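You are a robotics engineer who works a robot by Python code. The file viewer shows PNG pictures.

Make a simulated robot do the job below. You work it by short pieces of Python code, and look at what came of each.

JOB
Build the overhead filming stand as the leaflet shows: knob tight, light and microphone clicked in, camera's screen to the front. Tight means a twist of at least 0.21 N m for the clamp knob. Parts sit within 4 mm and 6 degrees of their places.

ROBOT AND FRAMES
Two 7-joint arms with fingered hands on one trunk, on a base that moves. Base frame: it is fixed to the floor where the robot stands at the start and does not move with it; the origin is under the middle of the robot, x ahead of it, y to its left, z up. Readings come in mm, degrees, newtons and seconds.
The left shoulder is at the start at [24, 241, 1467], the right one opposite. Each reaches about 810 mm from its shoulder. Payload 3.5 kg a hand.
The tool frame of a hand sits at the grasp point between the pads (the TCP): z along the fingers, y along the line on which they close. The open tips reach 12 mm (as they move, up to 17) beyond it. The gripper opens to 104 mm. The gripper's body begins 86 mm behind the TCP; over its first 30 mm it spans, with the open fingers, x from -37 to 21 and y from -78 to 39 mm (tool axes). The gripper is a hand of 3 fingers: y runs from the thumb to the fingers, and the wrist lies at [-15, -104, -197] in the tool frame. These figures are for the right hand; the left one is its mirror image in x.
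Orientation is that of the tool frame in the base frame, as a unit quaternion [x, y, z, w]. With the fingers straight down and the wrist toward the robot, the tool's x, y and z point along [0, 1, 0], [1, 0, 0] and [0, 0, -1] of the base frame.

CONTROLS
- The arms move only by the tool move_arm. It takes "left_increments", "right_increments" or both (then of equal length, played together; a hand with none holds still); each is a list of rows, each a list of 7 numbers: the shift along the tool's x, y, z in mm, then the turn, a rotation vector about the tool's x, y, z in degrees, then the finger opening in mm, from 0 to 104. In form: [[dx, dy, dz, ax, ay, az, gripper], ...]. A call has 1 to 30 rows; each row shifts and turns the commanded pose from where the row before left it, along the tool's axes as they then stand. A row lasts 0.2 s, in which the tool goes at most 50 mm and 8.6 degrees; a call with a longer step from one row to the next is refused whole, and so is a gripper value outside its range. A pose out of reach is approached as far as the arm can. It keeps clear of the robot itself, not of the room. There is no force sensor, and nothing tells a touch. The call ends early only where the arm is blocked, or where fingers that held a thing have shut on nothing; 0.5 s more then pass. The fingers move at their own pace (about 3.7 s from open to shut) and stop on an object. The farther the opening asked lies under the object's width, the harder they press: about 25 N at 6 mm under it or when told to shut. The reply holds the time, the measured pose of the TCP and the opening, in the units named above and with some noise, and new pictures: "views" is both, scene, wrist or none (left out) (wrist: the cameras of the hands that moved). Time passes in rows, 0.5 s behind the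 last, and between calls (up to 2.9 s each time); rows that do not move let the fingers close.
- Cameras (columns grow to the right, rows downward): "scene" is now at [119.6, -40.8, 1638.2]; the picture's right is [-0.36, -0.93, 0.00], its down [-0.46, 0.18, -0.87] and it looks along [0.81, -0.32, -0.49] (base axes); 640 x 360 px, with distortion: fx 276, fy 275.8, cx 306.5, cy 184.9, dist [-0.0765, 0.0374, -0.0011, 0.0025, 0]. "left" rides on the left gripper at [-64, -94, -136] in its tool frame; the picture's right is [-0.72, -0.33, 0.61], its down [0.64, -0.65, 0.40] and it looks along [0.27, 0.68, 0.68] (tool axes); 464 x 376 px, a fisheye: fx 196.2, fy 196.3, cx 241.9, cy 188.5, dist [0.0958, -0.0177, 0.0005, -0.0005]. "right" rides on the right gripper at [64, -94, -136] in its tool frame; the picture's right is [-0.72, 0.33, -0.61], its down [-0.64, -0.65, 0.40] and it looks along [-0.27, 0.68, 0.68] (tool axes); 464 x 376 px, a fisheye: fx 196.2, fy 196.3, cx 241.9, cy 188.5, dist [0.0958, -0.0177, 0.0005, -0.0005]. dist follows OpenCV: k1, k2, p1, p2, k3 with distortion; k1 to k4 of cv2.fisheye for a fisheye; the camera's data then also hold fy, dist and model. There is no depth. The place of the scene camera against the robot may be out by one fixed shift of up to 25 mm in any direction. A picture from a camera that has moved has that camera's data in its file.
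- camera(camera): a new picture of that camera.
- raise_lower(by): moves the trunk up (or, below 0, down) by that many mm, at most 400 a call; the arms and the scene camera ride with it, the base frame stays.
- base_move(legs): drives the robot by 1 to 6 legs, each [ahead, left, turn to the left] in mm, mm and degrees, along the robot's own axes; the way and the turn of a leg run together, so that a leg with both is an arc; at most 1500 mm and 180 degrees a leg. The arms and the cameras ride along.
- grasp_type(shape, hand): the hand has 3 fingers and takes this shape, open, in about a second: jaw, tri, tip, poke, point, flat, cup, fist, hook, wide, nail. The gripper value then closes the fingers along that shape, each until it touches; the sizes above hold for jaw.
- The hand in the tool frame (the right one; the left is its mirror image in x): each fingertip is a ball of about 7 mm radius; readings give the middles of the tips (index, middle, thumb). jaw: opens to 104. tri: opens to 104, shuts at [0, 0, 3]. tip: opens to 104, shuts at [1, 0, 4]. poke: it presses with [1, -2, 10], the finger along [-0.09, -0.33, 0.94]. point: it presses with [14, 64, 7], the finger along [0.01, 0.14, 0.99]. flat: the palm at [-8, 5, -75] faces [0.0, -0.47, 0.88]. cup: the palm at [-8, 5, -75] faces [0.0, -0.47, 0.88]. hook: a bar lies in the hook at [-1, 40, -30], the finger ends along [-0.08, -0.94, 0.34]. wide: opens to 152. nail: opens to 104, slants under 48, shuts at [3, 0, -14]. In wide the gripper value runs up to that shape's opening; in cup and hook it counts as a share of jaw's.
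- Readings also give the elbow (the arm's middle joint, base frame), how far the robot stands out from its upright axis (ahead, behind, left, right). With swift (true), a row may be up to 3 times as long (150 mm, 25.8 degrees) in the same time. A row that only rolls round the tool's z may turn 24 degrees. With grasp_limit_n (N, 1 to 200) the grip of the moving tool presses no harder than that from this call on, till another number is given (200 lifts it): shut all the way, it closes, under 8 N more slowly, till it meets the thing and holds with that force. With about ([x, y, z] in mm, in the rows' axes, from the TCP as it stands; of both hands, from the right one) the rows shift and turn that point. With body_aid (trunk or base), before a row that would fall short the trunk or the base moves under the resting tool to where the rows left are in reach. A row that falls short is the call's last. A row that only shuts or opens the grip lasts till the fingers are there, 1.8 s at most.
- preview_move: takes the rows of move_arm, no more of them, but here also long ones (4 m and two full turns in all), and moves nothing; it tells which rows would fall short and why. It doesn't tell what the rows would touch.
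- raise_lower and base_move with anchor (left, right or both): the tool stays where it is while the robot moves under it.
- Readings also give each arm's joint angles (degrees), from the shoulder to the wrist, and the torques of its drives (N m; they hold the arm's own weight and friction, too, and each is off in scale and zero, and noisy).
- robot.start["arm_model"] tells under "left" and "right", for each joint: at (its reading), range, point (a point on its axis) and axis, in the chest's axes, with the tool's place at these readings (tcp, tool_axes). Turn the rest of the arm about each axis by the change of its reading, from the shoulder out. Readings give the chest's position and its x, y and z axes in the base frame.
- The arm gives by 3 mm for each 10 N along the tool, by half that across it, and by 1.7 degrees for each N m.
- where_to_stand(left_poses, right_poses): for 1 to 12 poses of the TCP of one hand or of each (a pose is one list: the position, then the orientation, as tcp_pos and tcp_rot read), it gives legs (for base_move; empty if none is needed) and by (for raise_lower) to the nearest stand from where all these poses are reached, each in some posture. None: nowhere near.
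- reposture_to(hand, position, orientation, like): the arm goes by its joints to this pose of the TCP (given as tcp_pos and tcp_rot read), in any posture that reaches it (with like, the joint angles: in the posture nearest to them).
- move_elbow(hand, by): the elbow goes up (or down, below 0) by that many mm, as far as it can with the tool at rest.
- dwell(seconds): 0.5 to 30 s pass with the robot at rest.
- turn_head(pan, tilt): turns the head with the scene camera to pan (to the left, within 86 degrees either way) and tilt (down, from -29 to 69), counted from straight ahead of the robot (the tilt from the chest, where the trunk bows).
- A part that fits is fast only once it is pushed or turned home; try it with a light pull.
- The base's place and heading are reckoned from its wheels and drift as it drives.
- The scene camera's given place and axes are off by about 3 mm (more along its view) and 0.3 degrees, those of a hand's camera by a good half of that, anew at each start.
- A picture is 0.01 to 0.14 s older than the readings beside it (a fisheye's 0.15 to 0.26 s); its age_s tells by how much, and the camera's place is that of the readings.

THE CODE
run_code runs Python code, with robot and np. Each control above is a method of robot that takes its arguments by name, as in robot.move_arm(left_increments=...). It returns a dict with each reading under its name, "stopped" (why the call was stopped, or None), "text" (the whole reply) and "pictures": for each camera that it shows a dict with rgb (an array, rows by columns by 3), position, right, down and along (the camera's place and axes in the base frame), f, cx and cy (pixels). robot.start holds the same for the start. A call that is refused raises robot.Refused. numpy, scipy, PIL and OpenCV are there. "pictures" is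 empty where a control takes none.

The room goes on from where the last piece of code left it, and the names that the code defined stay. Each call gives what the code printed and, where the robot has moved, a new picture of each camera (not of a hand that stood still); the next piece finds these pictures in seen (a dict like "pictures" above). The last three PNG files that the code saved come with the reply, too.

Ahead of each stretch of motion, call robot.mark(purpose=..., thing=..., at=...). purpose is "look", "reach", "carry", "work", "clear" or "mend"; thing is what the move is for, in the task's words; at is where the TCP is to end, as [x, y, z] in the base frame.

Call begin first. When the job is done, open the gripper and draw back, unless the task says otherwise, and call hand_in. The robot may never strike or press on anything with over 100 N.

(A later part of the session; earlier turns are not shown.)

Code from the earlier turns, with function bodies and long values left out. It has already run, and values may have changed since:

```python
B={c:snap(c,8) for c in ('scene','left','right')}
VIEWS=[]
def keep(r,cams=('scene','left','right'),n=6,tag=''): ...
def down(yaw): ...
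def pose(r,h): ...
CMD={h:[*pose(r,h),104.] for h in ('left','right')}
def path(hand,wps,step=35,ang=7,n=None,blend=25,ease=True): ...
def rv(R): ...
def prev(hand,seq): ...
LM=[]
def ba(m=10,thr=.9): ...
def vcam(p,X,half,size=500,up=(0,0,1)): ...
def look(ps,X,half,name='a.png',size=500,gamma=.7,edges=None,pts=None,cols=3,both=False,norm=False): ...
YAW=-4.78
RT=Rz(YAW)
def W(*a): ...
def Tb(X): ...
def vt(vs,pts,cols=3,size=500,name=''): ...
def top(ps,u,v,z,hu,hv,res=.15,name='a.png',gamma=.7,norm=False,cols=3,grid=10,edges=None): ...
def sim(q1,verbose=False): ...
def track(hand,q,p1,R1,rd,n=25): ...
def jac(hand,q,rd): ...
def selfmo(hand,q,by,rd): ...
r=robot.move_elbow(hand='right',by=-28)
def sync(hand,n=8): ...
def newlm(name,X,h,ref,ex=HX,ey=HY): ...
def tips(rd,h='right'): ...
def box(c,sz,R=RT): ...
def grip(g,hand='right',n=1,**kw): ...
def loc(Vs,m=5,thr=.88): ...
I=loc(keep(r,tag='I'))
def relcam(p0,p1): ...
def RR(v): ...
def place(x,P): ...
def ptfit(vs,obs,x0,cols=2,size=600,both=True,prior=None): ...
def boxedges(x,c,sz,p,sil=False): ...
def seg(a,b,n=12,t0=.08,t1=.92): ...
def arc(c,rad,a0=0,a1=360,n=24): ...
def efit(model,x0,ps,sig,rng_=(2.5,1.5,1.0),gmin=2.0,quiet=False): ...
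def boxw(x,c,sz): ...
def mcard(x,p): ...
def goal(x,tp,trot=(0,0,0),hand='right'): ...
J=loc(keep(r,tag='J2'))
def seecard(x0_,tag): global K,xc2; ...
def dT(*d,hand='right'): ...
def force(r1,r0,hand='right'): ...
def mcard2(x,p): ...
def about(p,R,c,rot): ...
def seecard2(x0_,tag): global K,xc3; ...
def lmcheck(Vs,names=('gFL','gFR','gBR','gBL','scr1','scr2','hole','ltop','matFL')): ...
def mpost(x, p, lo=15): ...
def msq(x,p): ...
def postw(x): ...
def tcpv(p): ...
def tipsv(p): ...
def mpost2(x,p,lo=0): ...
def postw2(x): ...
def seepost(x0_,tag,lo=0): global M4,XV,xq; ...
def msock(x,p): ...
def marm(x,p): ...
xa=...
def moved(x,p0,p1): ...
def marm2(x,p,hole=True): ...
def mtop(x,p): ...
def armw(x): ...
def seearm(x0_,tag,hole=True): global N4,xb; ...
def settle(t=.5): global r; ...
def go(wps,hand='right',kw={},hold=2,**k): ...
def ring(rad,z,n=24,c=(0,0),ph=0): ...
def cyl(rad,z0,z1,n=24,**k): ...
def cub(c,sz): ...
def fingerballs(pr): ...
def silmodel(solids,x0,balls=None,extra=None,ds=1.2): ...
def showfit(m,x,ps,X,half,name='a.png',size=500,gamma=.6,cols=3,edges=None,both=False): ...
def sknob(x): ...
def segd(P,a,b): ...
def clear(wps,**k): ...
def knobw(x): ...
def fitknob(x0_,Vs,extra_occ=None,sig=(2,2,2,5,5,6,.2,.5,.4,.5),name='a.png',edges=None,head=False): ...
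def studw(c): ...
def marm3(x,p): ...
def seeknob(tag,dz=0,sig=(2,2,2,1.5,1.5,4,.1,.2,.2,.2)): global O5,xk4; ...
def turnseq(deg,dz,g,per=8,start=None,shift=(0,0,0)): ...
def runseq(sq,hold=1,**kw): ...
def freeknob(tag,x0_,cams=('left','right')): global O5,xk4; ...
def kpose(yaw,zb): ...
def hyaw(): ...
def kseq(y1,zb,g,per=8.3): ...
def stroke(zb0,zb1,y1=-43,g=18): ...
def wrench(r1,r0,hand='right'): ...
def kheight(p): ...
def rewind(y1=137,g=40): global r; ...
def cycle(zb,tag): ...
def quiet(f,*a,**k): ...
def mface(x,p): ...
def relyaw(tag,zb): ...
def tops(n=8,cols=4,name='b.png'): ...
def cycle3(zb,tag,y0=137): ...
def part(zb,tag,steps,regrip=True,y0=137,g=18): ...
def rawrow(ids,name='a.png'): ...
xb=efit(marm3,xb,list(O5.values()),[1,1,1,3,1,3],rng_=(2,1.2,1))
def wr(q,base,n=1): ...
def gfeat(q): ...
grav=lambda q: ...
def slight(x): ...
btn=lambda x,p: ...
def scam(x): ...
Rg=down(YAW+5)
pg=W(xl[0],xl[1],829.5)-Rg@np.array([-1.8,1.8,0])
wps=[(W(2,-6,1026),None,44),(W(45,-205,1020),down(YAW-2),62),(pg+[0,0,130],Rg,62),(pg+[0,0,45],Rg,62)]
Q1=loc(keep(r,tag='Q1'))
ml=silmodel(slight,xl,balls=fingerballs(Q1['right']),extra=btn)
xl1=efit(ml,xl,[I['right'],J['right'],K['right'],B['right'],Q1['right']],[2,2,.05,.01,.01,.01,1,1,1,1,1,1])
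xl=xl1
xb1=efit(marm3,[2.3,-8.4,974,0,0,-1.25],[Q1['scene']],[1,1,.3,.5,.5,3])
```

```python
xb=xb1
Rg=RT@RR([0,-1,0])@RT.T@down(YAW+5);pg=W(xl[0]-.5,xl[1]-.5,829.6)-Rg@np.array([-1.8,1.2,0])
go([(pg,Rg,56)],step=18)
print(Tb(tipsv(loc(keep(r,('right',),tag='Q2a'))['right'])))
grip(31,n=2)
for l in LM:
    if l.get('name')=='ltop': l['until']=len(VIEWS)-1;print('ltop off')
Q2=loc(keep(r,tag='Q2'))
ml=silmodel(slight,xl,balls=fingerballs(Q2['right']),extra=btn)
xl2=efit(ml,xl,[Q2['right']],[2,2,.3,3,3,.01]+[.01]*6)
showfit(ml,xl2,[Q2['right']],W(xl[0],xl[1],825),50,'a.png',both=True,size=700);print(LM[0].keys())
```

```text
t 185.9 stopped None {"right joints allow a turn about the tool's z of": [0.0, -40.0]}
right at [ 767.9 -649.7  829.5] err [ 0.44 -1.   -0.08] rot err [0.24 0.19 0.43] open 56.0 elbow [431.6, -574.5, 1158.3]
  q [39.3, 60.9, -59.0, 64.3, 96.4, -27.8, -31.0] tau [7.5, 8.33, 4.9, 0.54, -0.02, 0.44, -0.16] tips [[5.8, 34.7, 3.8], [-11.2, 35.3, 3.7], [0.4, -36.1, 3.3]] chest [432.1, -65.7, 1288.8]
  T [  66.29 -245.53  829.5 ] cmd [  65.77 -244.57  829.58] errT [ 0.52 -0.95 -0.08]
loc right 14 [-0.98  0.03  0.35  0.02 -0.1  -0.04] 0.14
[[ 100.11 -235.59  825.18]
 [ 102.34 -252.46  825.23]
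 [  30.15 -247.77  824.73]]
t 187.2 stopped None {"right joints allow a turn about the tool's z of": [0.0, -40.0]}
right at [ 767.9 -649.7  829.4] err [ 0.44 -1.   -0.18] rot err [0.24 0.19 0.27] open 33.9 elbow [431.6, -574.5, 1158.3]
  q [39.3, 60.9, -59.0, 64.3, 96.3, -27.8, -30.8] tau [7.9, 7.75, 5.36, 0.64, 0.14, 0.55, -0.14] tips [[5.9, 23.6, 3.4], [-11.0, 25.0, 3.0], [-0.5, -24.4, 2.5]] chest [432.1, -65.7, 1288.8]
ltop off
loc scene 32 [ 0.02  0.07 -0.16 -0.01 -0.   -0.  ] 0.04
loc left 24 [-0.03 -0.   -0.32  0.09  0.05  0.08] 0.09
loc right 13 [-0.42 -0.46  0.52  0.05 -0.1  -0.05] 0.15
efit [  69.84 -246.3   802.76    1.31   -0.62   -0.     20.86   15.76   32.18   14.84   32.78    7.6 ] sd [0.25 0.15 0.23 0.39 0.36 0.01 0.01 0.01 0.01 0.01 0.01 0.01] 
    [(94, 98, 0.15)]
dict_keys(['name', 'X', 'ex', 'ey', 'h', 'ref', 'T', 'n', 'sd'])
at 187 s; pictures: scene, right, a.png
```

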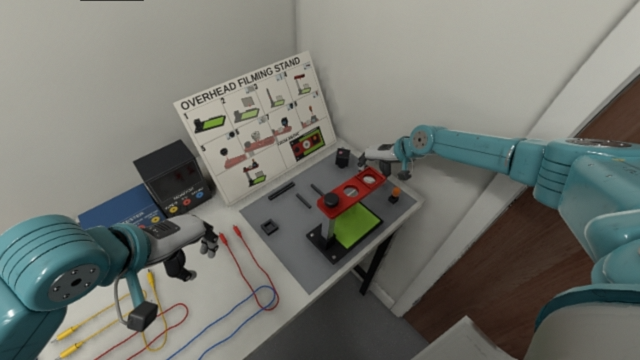

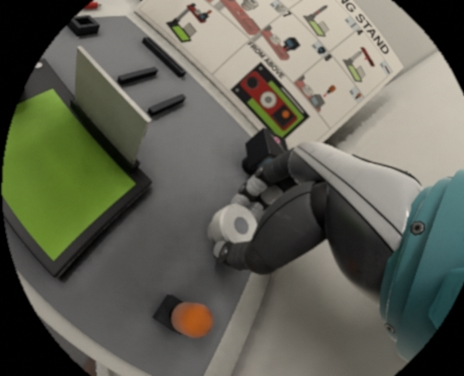

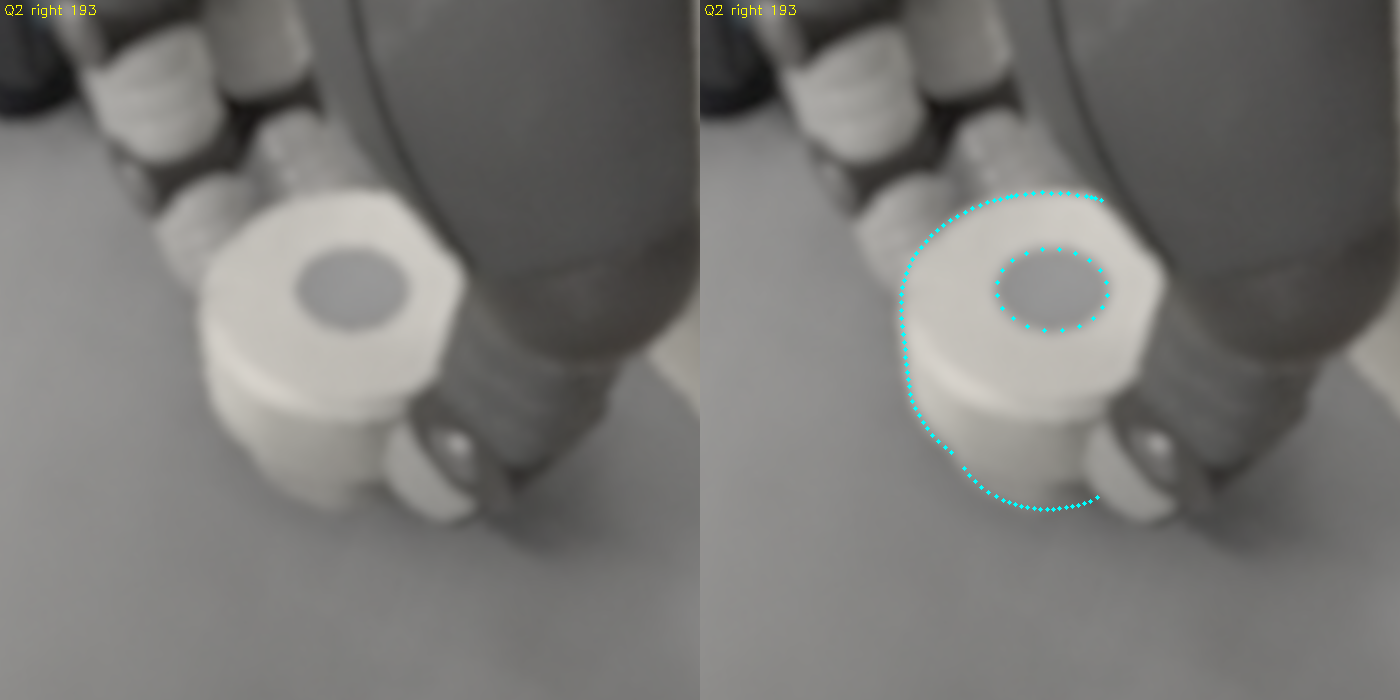

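```python
sync('right')
hole=Tb(place(xb,[0,xa[8],0]));print(hole)
pt,Rt=goal(xl2,hole+[0,0,4])
robot.mark(purpose='carry',thing='light',at=(pt-[0,0,19.7]).round(1).tolist())
wps=[(dT(0,0,60),None,28),(dT(-8,25,195),None,28),(pt+[0,0,24],Rt,28),(pt,Rt,28)]
clear(wps,step=35,blend=22)
sq=path('right',wps,step=35,blend=22)
print(np.array([Tb(p)-[0,0,27] for p,R,g in sq]).round())
```

```text
sync right [ 1.13  0.32 -0.41] [ 0.11  0.08 -0.03] rms 0.63
[  0.72 -65.9  973.7 ]
0 [  67. -244.  845.] [ 40.  63. -60.  68.  94. -28. -26.] e0.0 stand [96. 86. 66. 26. 96. 91.] left 383 wall 26
2 [  66. -240.  910.] [ 44.  71. -60.  79.  88. -33. -15.] e0.0 stand [133. 123.  63.  67.  95.  88.] left 378 wall 30
4 [  62. -229.  973.] [ 49.  77. -58.  90.  85. -40.  -6.] e0.0 stand [178. 168.  84. 123.  84.  72.] left 377 wall 42
6 [  54. -206. 1024.] [ 52.  82. -56.  99.  82. -46.   2.] e0.0 stand [215. 205. 110. 172.  74.  65.] left 365 wall 65
8 [  31. -146. 1026.] [ 51.  85. -57. 115.  70. -46.  20.] e0.0 stand [208. 198.  96. 180.  39.  35.] left 316 wall 71
10 [   7.  -86. 1028.] [ 50.  85. -57. 128.  58. -52.  37.] e0.0 stand [215. 205.  98. 179.  34.  38.] left 268 wall 71
12 [  -2.  -63. 1004.] [ 47.  83. -59. 132.  49. -53.  44.] e0.0 stand [196. 186.  68. 163.  16.  18.] left 243 wall 72
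[[  67. -244.  818.]
 [  67. -244.  851.]
 [  66. -240.  883.]
 [  64. -234.  915.]
 [  62. -229.  946.]
 [  60. -223.  978.]
 [  54. -206.  997.]
 [  42. -177.  998.]
 [  31. -146.  999.]
 [  19. -116. 1000.]
 [   7.  -86. 1001.]
 [  -2.  -63.  993.]
 [  -2.  -63.  977.]]
at 187 s; pictures: scene
```

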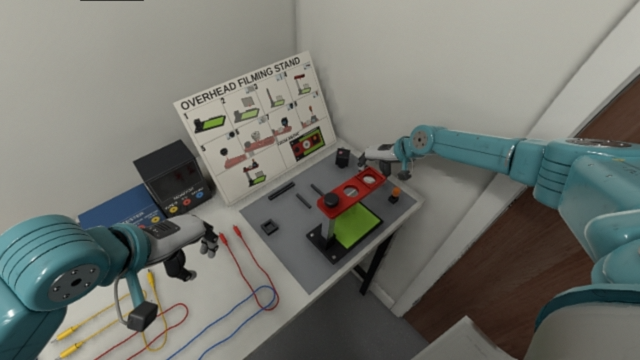

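```python
wps=[(dT(0,0,60),None,28),(dT(-8,25,195),None,28),(pt+[0,0,24],Rt,28),(pt+[0,0,5],Rt,28)]
sq=path('right',wps,step=35,blend=22)+[(pt,Rt,28)]
runseq(sq,2)
Q3=loc(keep(r,tag='Q3'))
x0=moved(xl2,Q2['right'],Q3['right']);print(x0)
ml=silmodel(slight,x0,balls=fingerballs(Q3['right']),extra=btn)
xl3=efit(ml,x0,[Q3['right']],[1,1,1,3,3,.01]+[.01]*6)
showfit(ml,xl3,list(Q3.values()),W(hole+[0,0,12]),42,'a.png',both=True,size=600,cols=2,edges=armw(xb)[-2:]);
```

```text
t 190.4 stopped None {"right joints allow a turn about the tool's z of": [120.0, -210.0]}
right at [ 714.4 -462.9 1003.2] err [-0.67 -0.63 -0.88] rot err [ 0.02 -0.05  0.13] open 33.1 elbow [363.4, -601.5, 1252.1]
  q [43.9, 82.8, -56.5, 131.9, 48.7, -52.7, 43.5] tau [4.7, 5.83, 5.54, 0.79, -0.55, 0.58, -0.25] tips [[6.2, 23.3, 3.3], [-11.0, 25.0, 3.0], [-0.3, -24.0, 3.0]] chest [432.1, -65.7, 1288.8]
  T [  -2.59  -63.84 1003.2 ] errT [-0.62 -0.68 -0.88]
loc scene 32 [ 0.02  0.07 -0.11 -0.   -0.01 -0.  ] 0.04
loc left 24 [ 0.03  0.05 -0.27  0.07  0.04  0.09] 0.09
loc right 21 [-0.03  0.72 -0.35 -0.15  0.01  0.01] 0.07
[ -0.57 -66.94 978.2   -0.24  -0.25  -0.49  20.86  15.76  32.18  14.84  32.78   7.6 ]
efit [ -1.24 -66.47 978.84  -0.21  -0.06  -0.49  20.86  15.76  32.18  14.84  32.78   7.6 ] sd [0.42 0.2  0.4  0.45 0.4  0.01 0.01 0.01 0.01 0.01 0.01 0.01] 
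    [(80, 92, 0.18)]
at 190 s; pictures: scene, right, a.png
```

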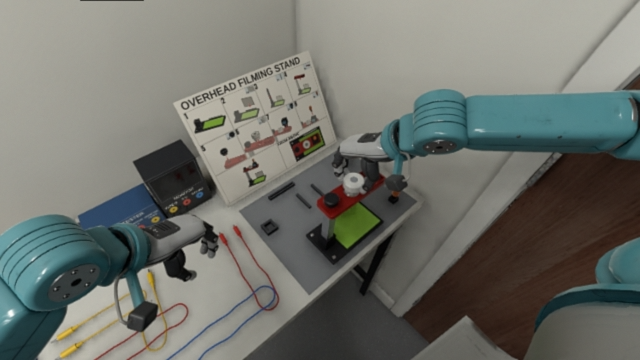

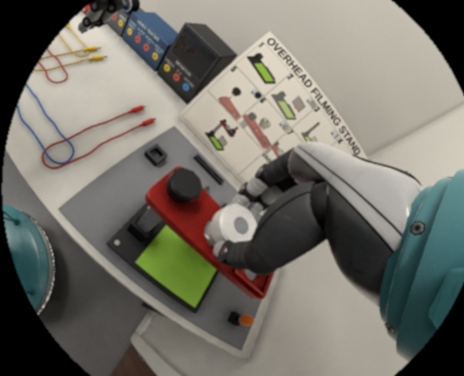

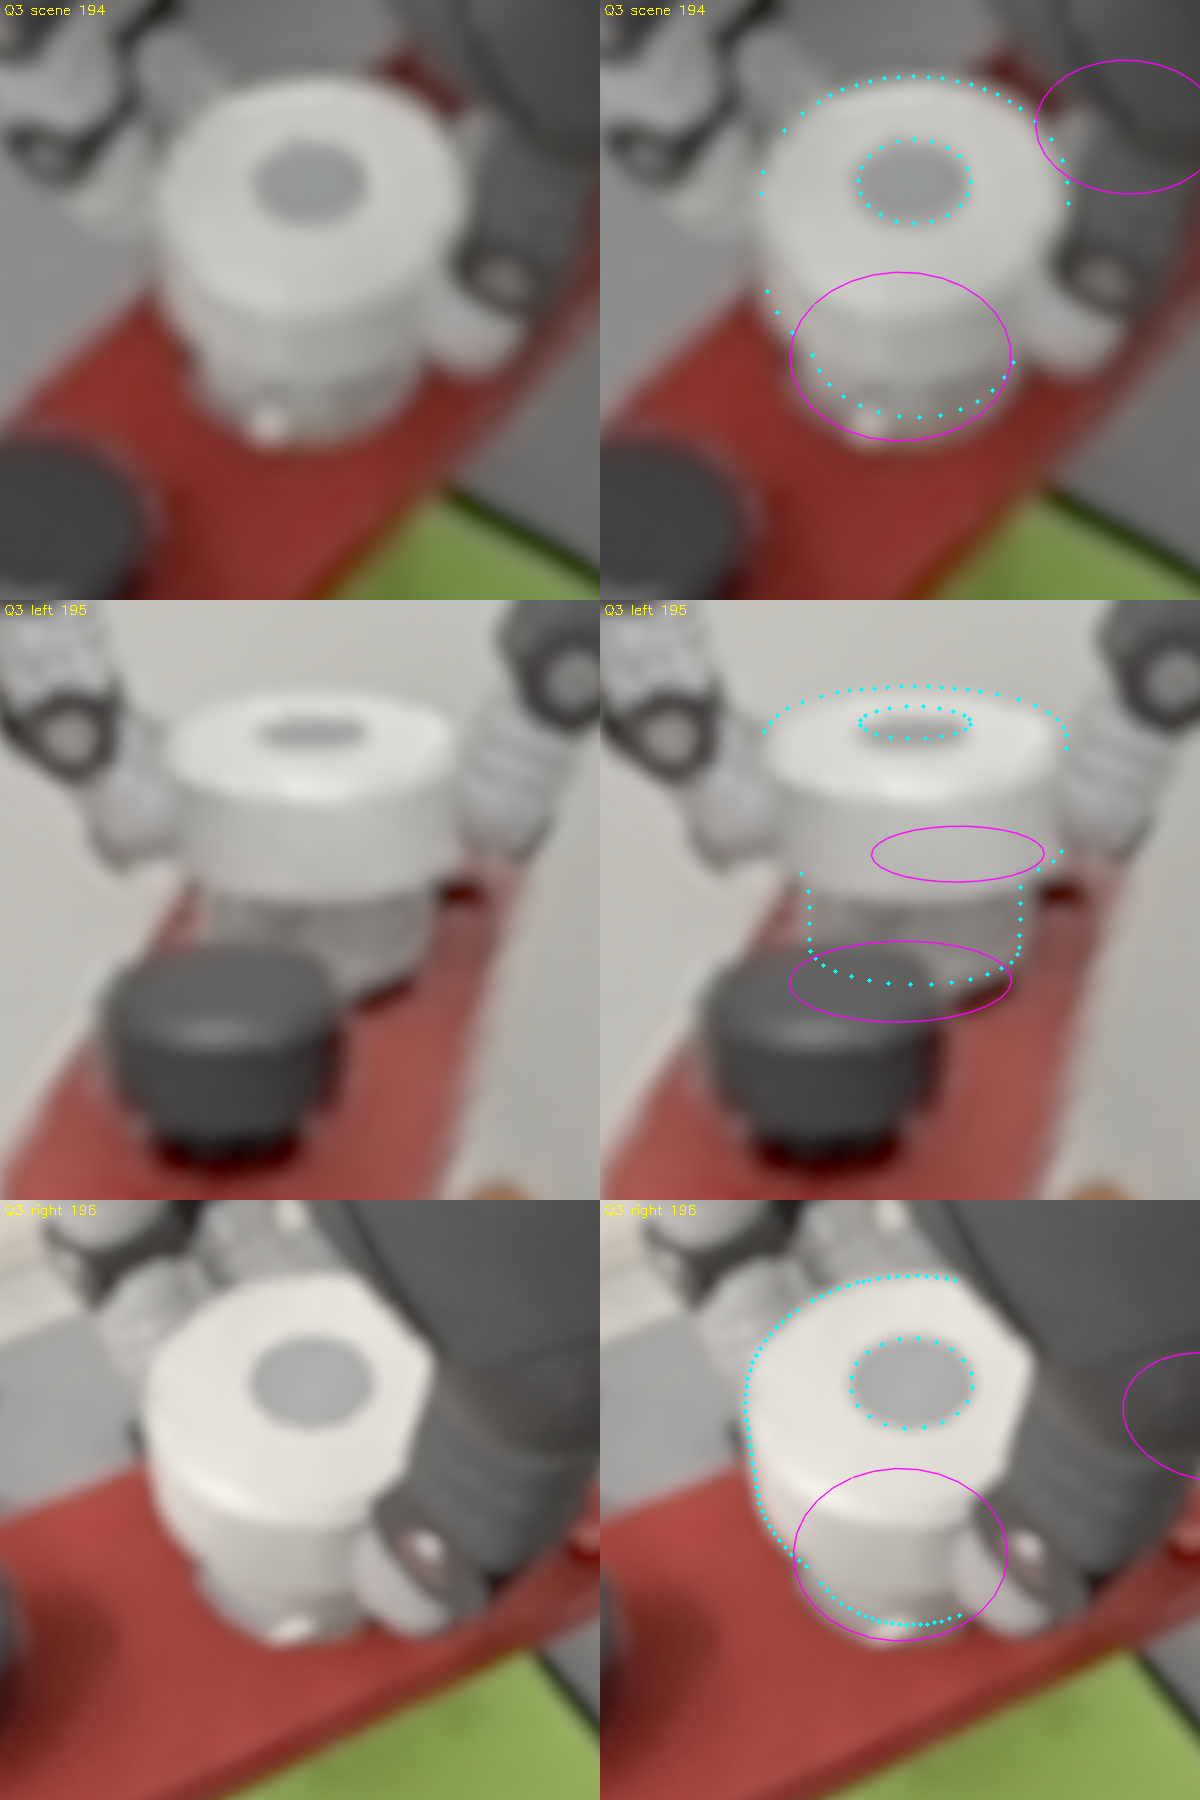

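```python
x0=xl3.copy();x0[2]=977.6;x0[0]=-.8;x0[9]=16.5
kb=[(W(2.3+a,-8.3+b,990),9) for a,b in[(0,0),(7,0),(-7,0),(0,-7),(5,-5),(-5,-5)]]
ml=silmodel(slight,x0,balls=fingerballs(Q3['right'])+kb,extra=btn)
xl3=efit(ml,x0,list(Q3.values()),[2,2,2,3,3,.01,.5,1,.3,2,.3,.3])
showfit(ml,xl3,list(Q3.values()),W(hole+[0,0,12]),36,'a.png',both=True,size=600,cols=2,gamma=1);
look([VIEWS[i] for i in (69,72,21,45,48,189)][:5]+[VIEWS[18]],place(xa,[0,xa[8],0]),30,'b.png',edges=armw(xa)[-2:],size=600);
look([Q1['scene'],VIEWS[105],VIEWS[96]],W(hole),30,'c.png',edges=armw(xb)[-2:],size=500,both=True,cols=2);
```

```text
efit [ -0.17 -66.83 977.35   0.13  -0.08  -0.49  20.95  15.77  32.3   17.92  32.8    7.76] sd [0.24 0.25 0.23 0.47 0.49 0.01 0.11 0.41 0.23 0.2  0.22 0.08] 
    [(64, 66, 0.14), (58, 63, 0.2), (90, 95, 0.2)]
at 190 s; pictures: a.png, b.png, c.png
```

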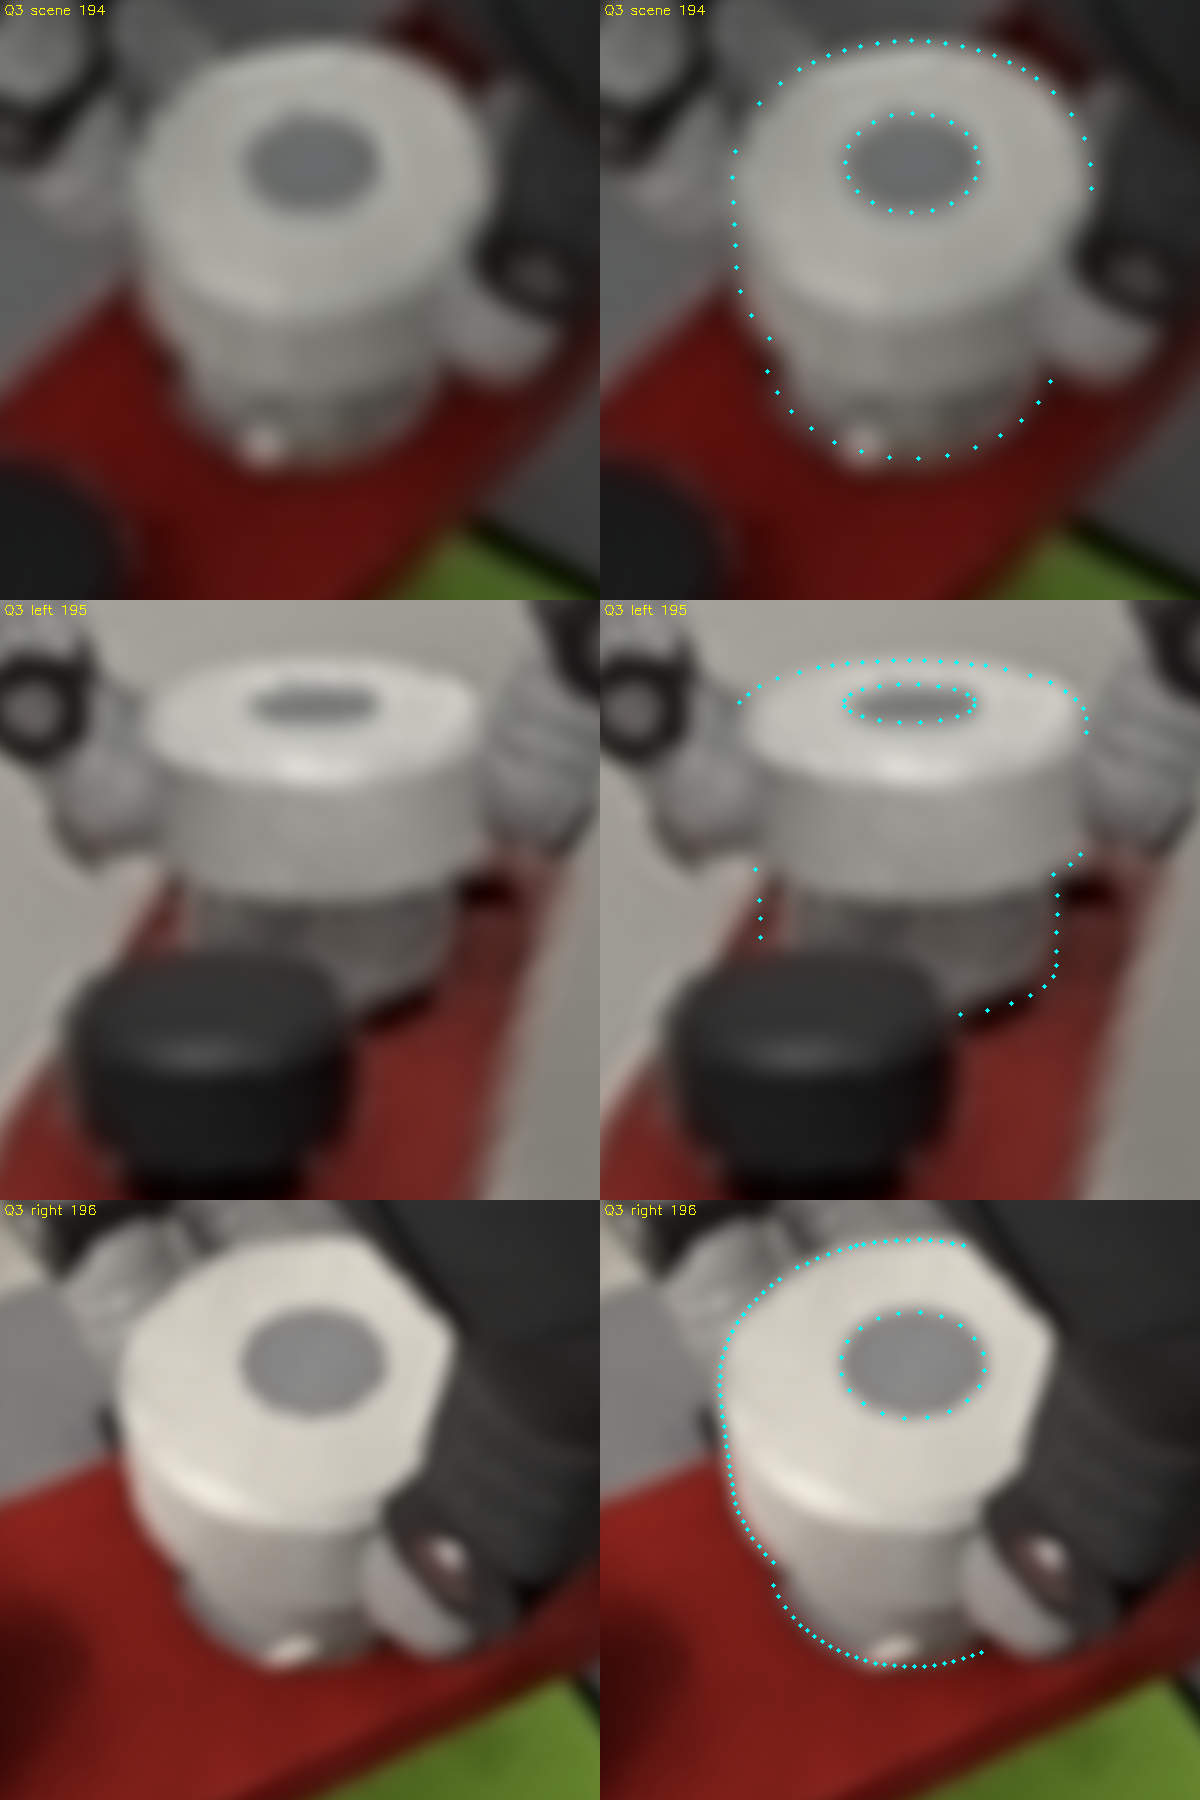

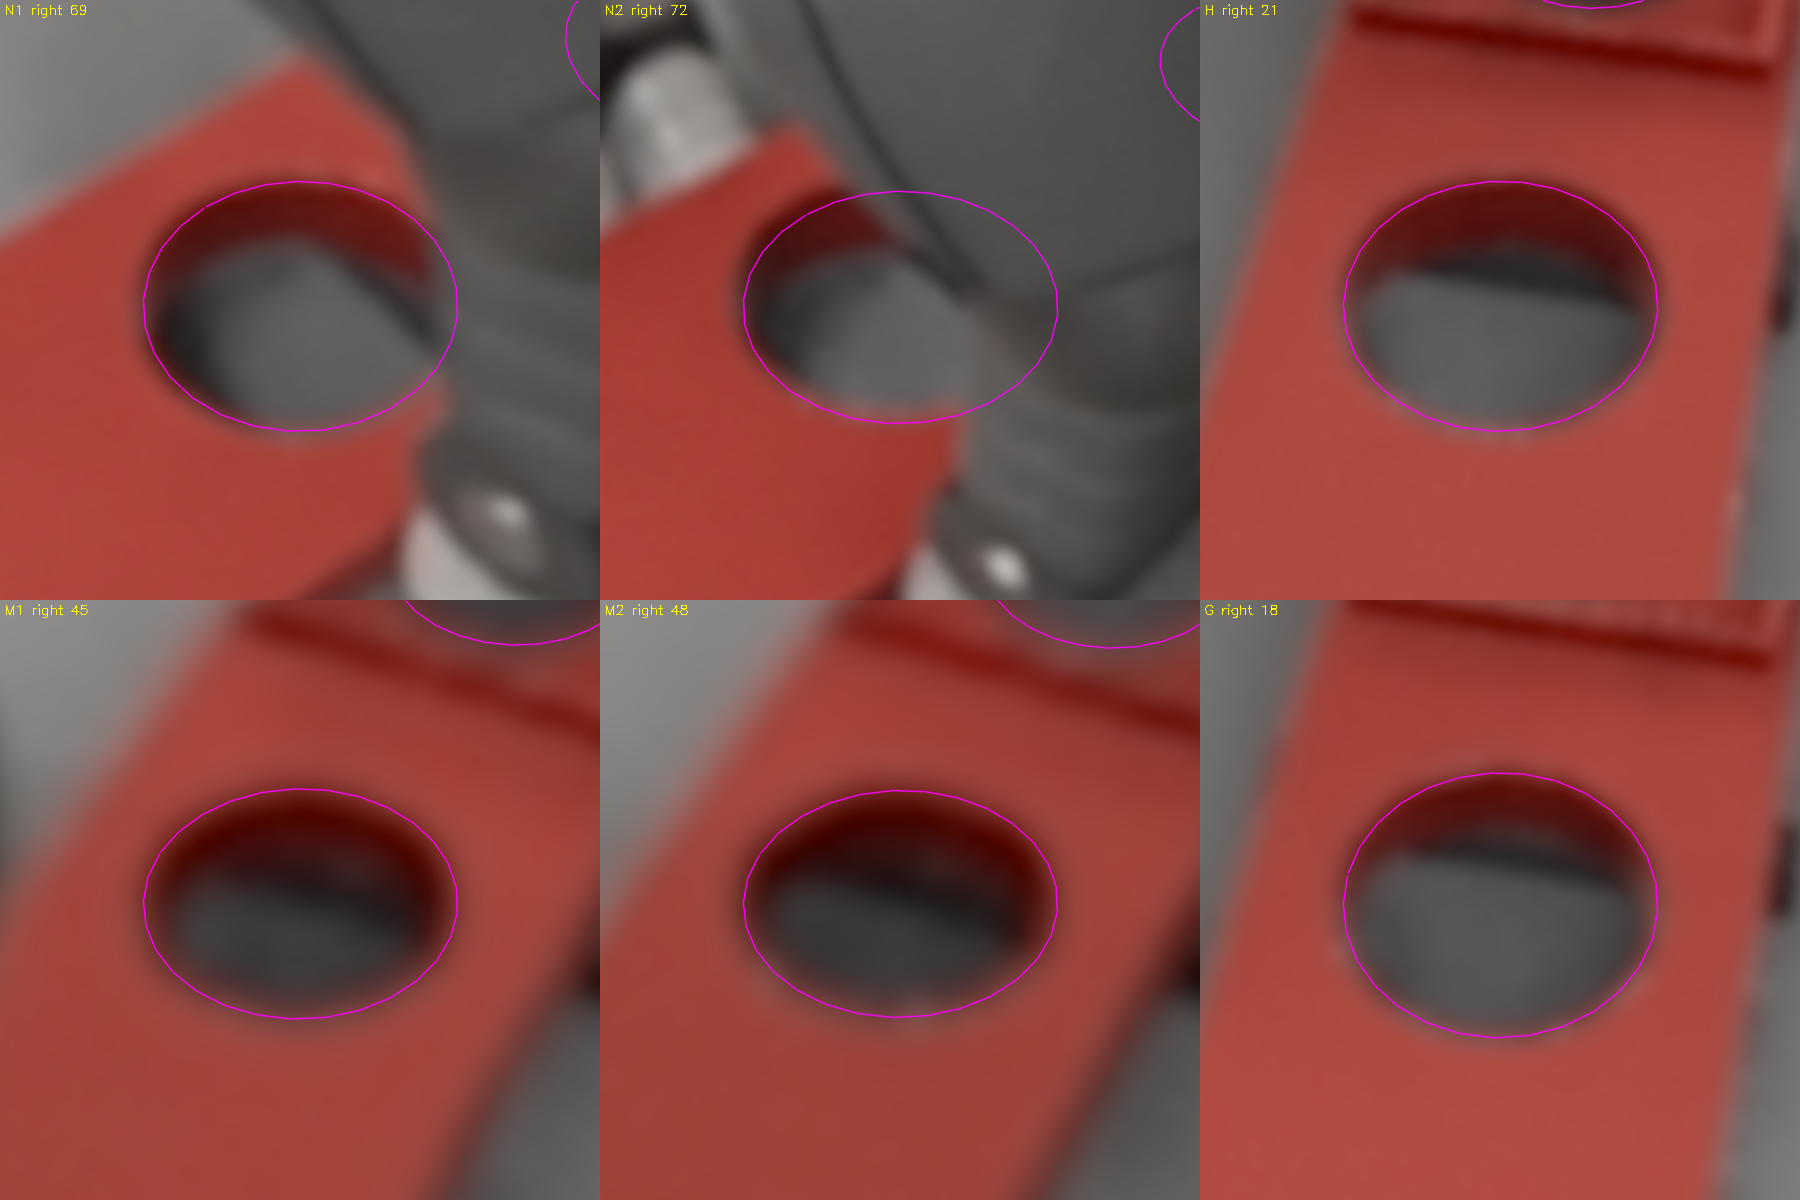

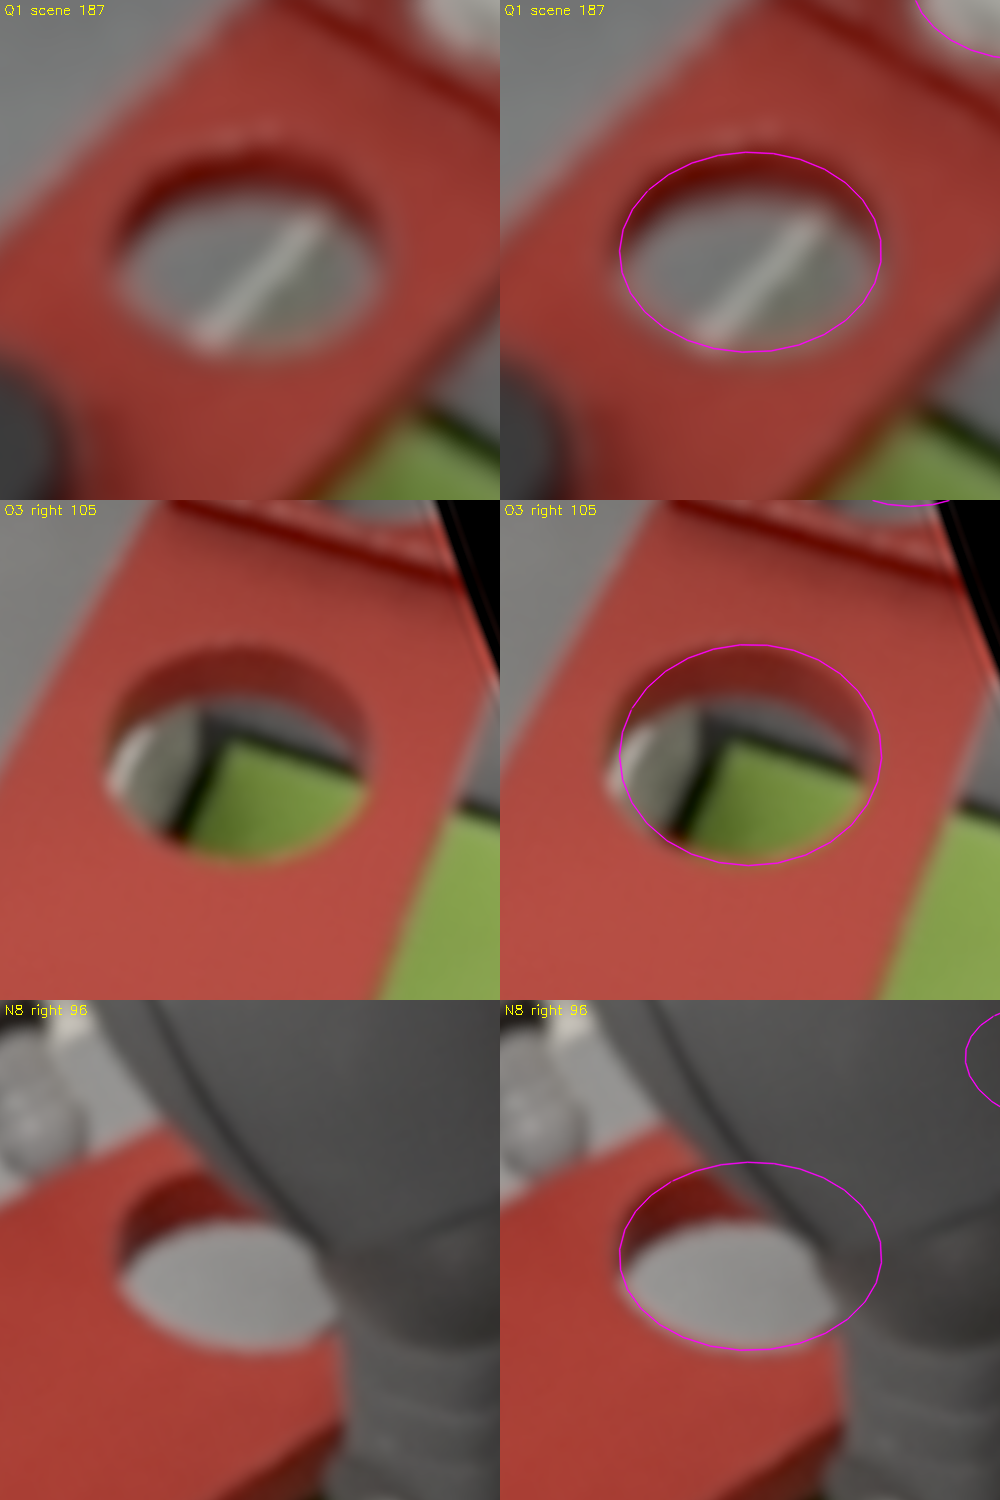

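```python
def mlight(V,x0):
    m0=silmodel(slight,x0,balls=fingerballs(V['right'])+kb,extra=btn);c={}
    def m(x,p):
        M=m0(x,p)
        if p['id'] not in c:c[p['id']]=(np.hypot(M[:,0],M[:,1])>18)|(M[:,2]>30)
        return M[c[p['id']]]
    return m
x0=xl3.copy();x0[9]=15
ml=mlight(Q3,x0)
xl3=efit(ml,x0,list(Q3.values()),[2,2,2,3,3,.01,.2,.2,.2,.01,.2,.2])
def marm4(x,p):
    w=26.15
    if p['id']==Q1['scene']['id']: return marm3(x,p)
    if p['cam']=='right': return np.vstack([seg([w,-25,0],[w,-45,0],12),seg([-w,8,0],[-w,-50,0],24),seg([-w,8,-10],[-w,-125,-10],40),arc([0,xa[8],0],xa[9]/2,80,170,14),seg([-16,20,0],[16,20,0],0)])
    return np.vstack([seg([-w,8,-10],[-w,-60,-10],14),seg([w,-40,0],[w,-80,0],8),seg([w,10,0],[w,-5,0],4)])
xb2=efit(marm4,xb,[Q1['scene'],Q3['right'],Q3['left']],[1,1,.5,.5,.5,3])
showfit(marm4,xb2,[Q1['scene'],Q3['right'],Q3['left']],W(hole+[0,15,0]),55,'a.png',size=650,gamma=.8);
print(Tb(place(xb2,[0,xa[8],0])),hole)
```

```text
efit [ -0.25 -67.11 977.29  -0.23   0.24  -0.49  21.05  15.81  32.27  15.    32.79   7.79] sd [0.24 0.26 0.19 0.48 0.48 0.01 0.1  0.18 0.17 0.01 0.16 0.08] 
    [(47, 47, 0.13), (49, 49, 0.14), (70, 70, 0.17)]
efit [  2.54  -8.07 973.81   0.11   1.13  -1.65] sd [0.18 0.17 0.33 0.26 0.21 0.14] 
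    [(84, 94, 0.16), (87, 90, 0.09), (26, 26, 0.24)]
[  0.87 -65.85 973.71] [  0.72 -65.9  973.7 ]
at 190 s; pictures: a.png
```

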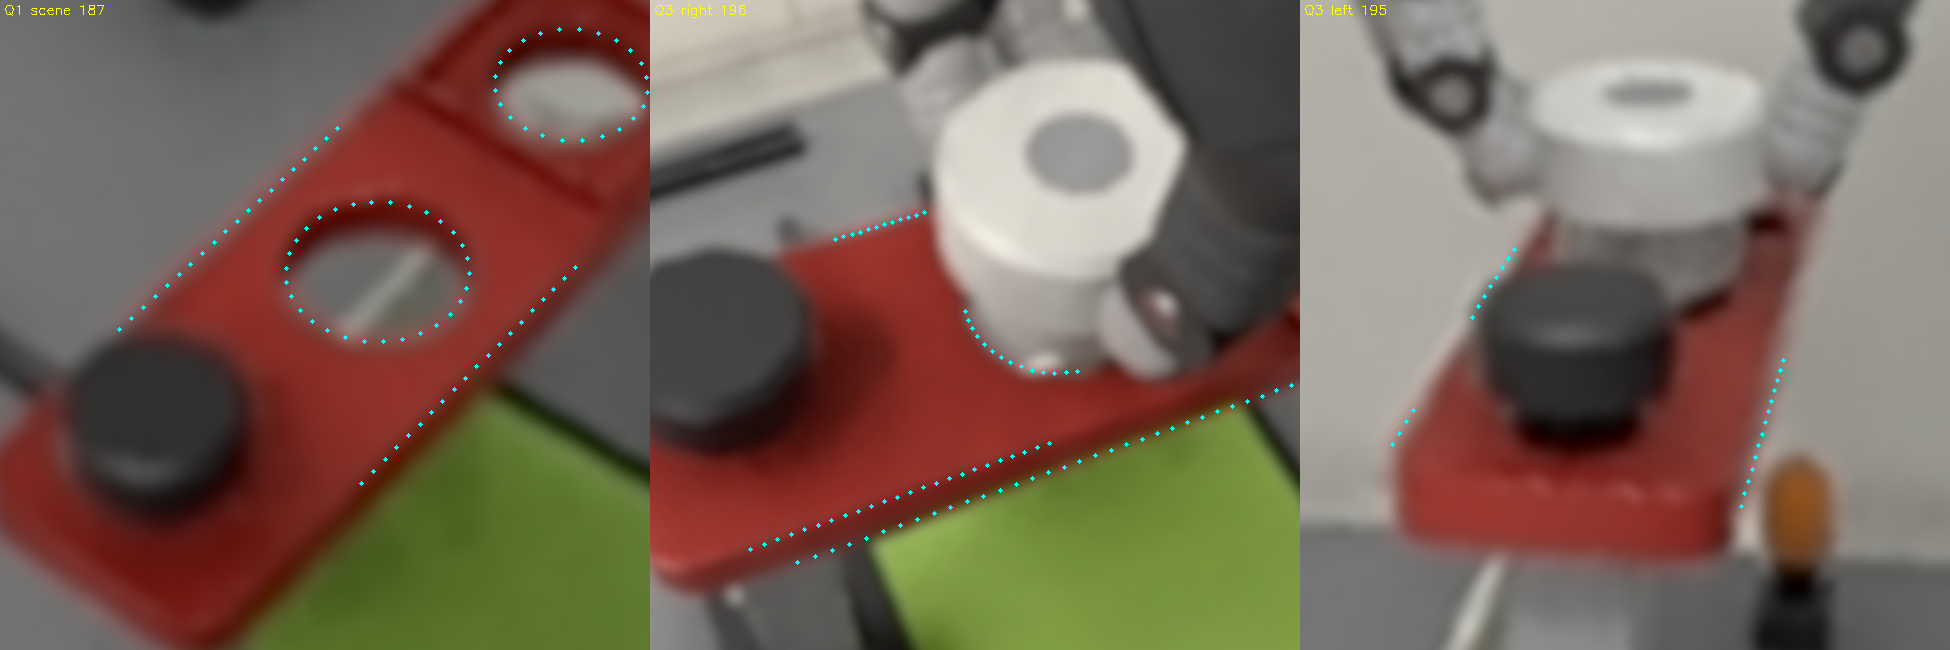

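```python
xb=xb2;hole=Tb(place(xb,[0,xa[8],0]))
rfree=r
p0_=dT(1.0,1.1,0);Rt=CMD['right'][1]
runseq([(p0_-[0,0,d],Rt,28) for d in (1.5,3,4.5,6,7.5)],2)
Q4=loc(keep(r,tag='Q4'))
x0=moved(xl3,Q3['right'],Q4['right']);print(x0[:6])
ml=mlight(Q4,x0)
xl4=efit(ml,x0,list(Q4.values()),[2,2,2,3,3,.01]+[.01]*6)
showfit(ml,xl4,list(Q4.values()),W(hole+[0,0,12]),36,'a.png',size=600,gamma=1);print(force(r,rfree))
```

```text
t 191.9 stopped None {"right joints allow a turn about the tool's z of": [120.0, -210.0]}
right at [ 714.7 -461.9  996.4] err [-1.46 -0.64 -0.18] rot err [ 0.02 -0.05  0.13] open 33.3 elbow [364.5, -602.8, 1244.5]
  q [43.0, 82.0, -57.1, 131.3, 47.1, -52.2, 44.1] tau [4.94, 5.66, 5.8, 0.38, -0.48, 0.5, -0.15] tips [[6.2, 23.3, 3.3], [-11.0, 25.0, 3.0], [0.8, -23.6, 3.2]] chest [432.1, -65.7, 1288.8]
  T [ -2.37 -62.82 996.4 ] errT [-1.4  -0.76 -0.18]
loc scene 32 [ 0.03  0.09 -0.15 -0.01 -0.    0.  ] 0.04
loc left 24 [ 0.01 -0.04 -0.25  0.08  0.04  0.08] 0.08
loc right 21 [ 0.88  0.79 -0.29 -0.1   0.15 -0.08] 0.07
[  0.52 -66.06 969.25  -0.24   0.2   -0.44]
efit [  0.19 -65.86 969.52  -1.06   0.15  -0.44  21.05  15.81  32.27  15.    32.79   7.79] sd [0.19 0.18 0.11 0.36 0.36 0.01 0.01 0.01 0.01 0.01 0.01 0.01] 
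    [(48, 48, 0.12), (48, 48, 0.11), (70, 70, 0.16)]
[-1.41  0.23  0.6 ]
at 192 s; pictures: scene, right, a.png
```

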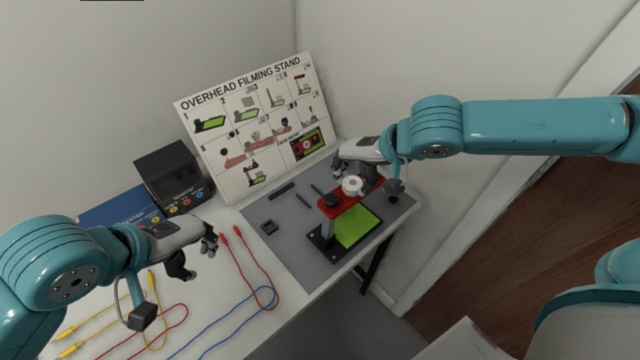

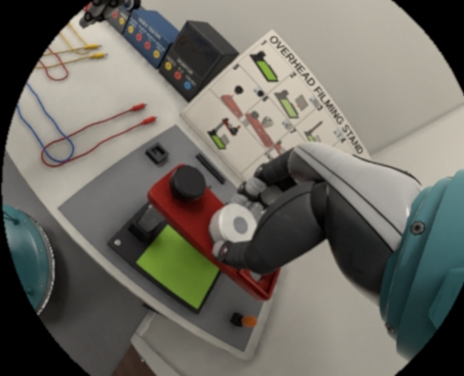

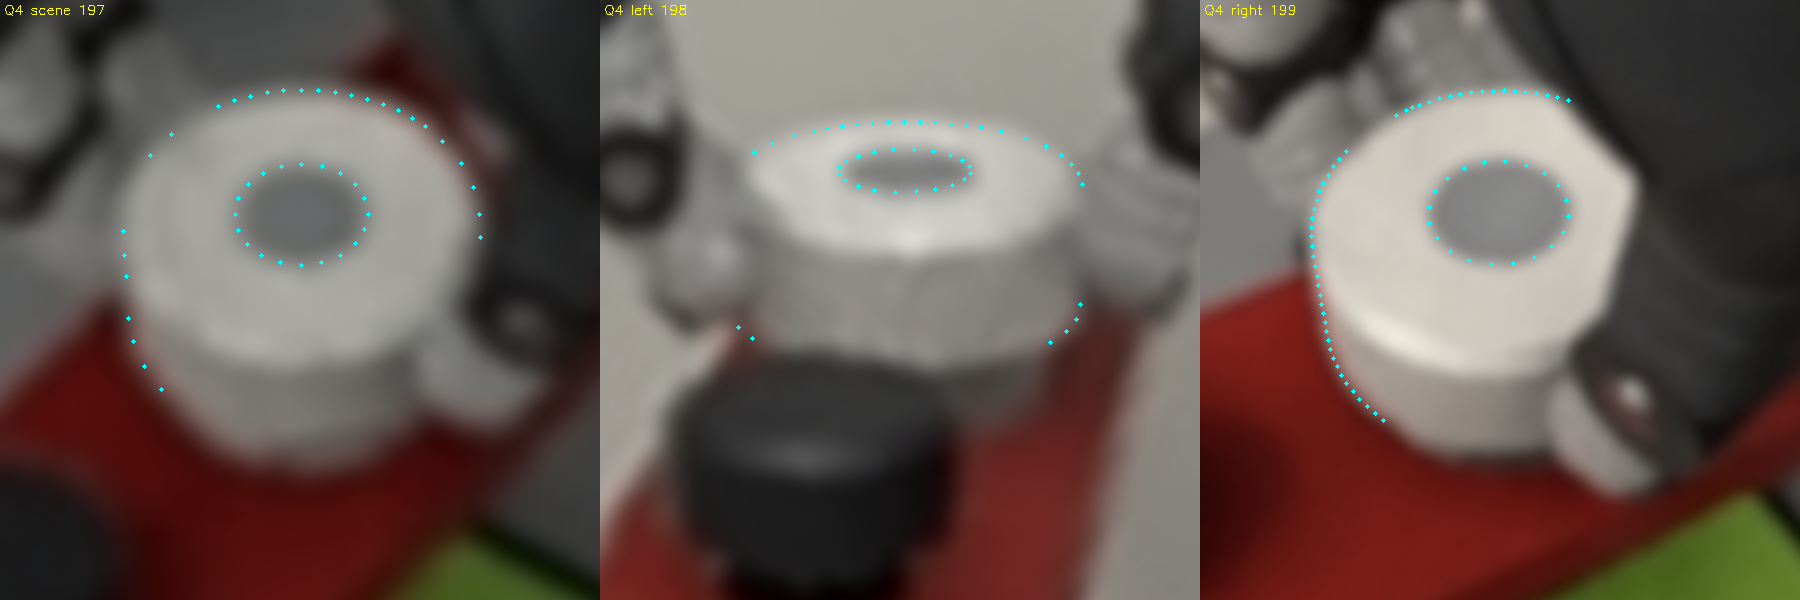

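```python
rfree=r
p0_=dT(.5,0,0)
robot.mark(purpose='work',thing='light',at=(p0_-[0,0,11.6]).round(1).tolist())
runseq([(p0_-[0,0,d],Rt,28) for d in (3,6,8,10,11.5,13,14.5)],2)
def lmeas(tag,xp,Vp):
    V=loc(keep(r,tag=tag))
    x0=moved(xp,Vp['right'],V['right']);print('rigid',x0[:6],'tcpv',Tb(tcpv(V['right'])[0]));x0[2]=max(x0[2],957.5)
    ml=mlight(V,x0)
    x=efit(ml,x0,list(V.values()),[2,2,3,3,3,.01]+[.01]*6)
    showfit(ml,x,list(V.values()),W(hole+[0,0,8]),36,'a.png',size=600,gamma=.9,both=True,cols=2);print('F',force(r,rfree));return x,V
xl5,Q5=lmeas('Q5',xl4,Q4)
```

```text
t 193.8 stopped None {"right joints allow a turn about the tool's z of": [120.0, -210.0]}
right at [ 716.7 -462.1  985. ] err [ 0.04 -0.8   2.92] rot err [-0.06 -0.46  0.13] open 33.3 elbow [367.7, -601.9, 1242.8]
  q [47.2, 81.5, -63.5, 130.2, 44.6, -50.2, 45.7] tau [3.2, 5.01, 3.46, 0.79, 0.01, 0.33, -0.19] tips [[6.2, 23.3, 3.3], [-11.0, 25.0, 3.0], [-0.9, -24.7, 2.9]] chest [431.8, -65.6, 1288.3]
  T [ -0.36 -62.85 985.  ] errT [ 0.11 -0.79  2.92]
loc scene 32 [ 0.05  0.02 -0.11 -0.   -0.   -0.  ] 0.04
loc left 21 [ 0.41 -0.26 -0.94  0.16  0.01  0.08] 0.09
loc right 22 [-0.44  1.09 -0.56 -0.14 -0.03  0.03] 0.1
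rigid [  2.92 -65.88 958.94  -0.97  -0.1   -0.45] tcpv [ -1.93 -63.4  984.49]
efit [  2.9  -65.91 958.81  -0.65  -0.05  -0.45  21.05  15.81  32.27  15.    32.79   7.79] sd [0.2  0.2  0.13 0.43 0.36 0.01 0.01 0.01 0.01 0.01 0.01 0.01] 
    [(48, 49, 0.16), (48, 50, 0.32), (73, 73, 0.16)]
F [ 1.56 -1.51  4.2 ]
at 194 s; pictures: scene, right, a.png
```

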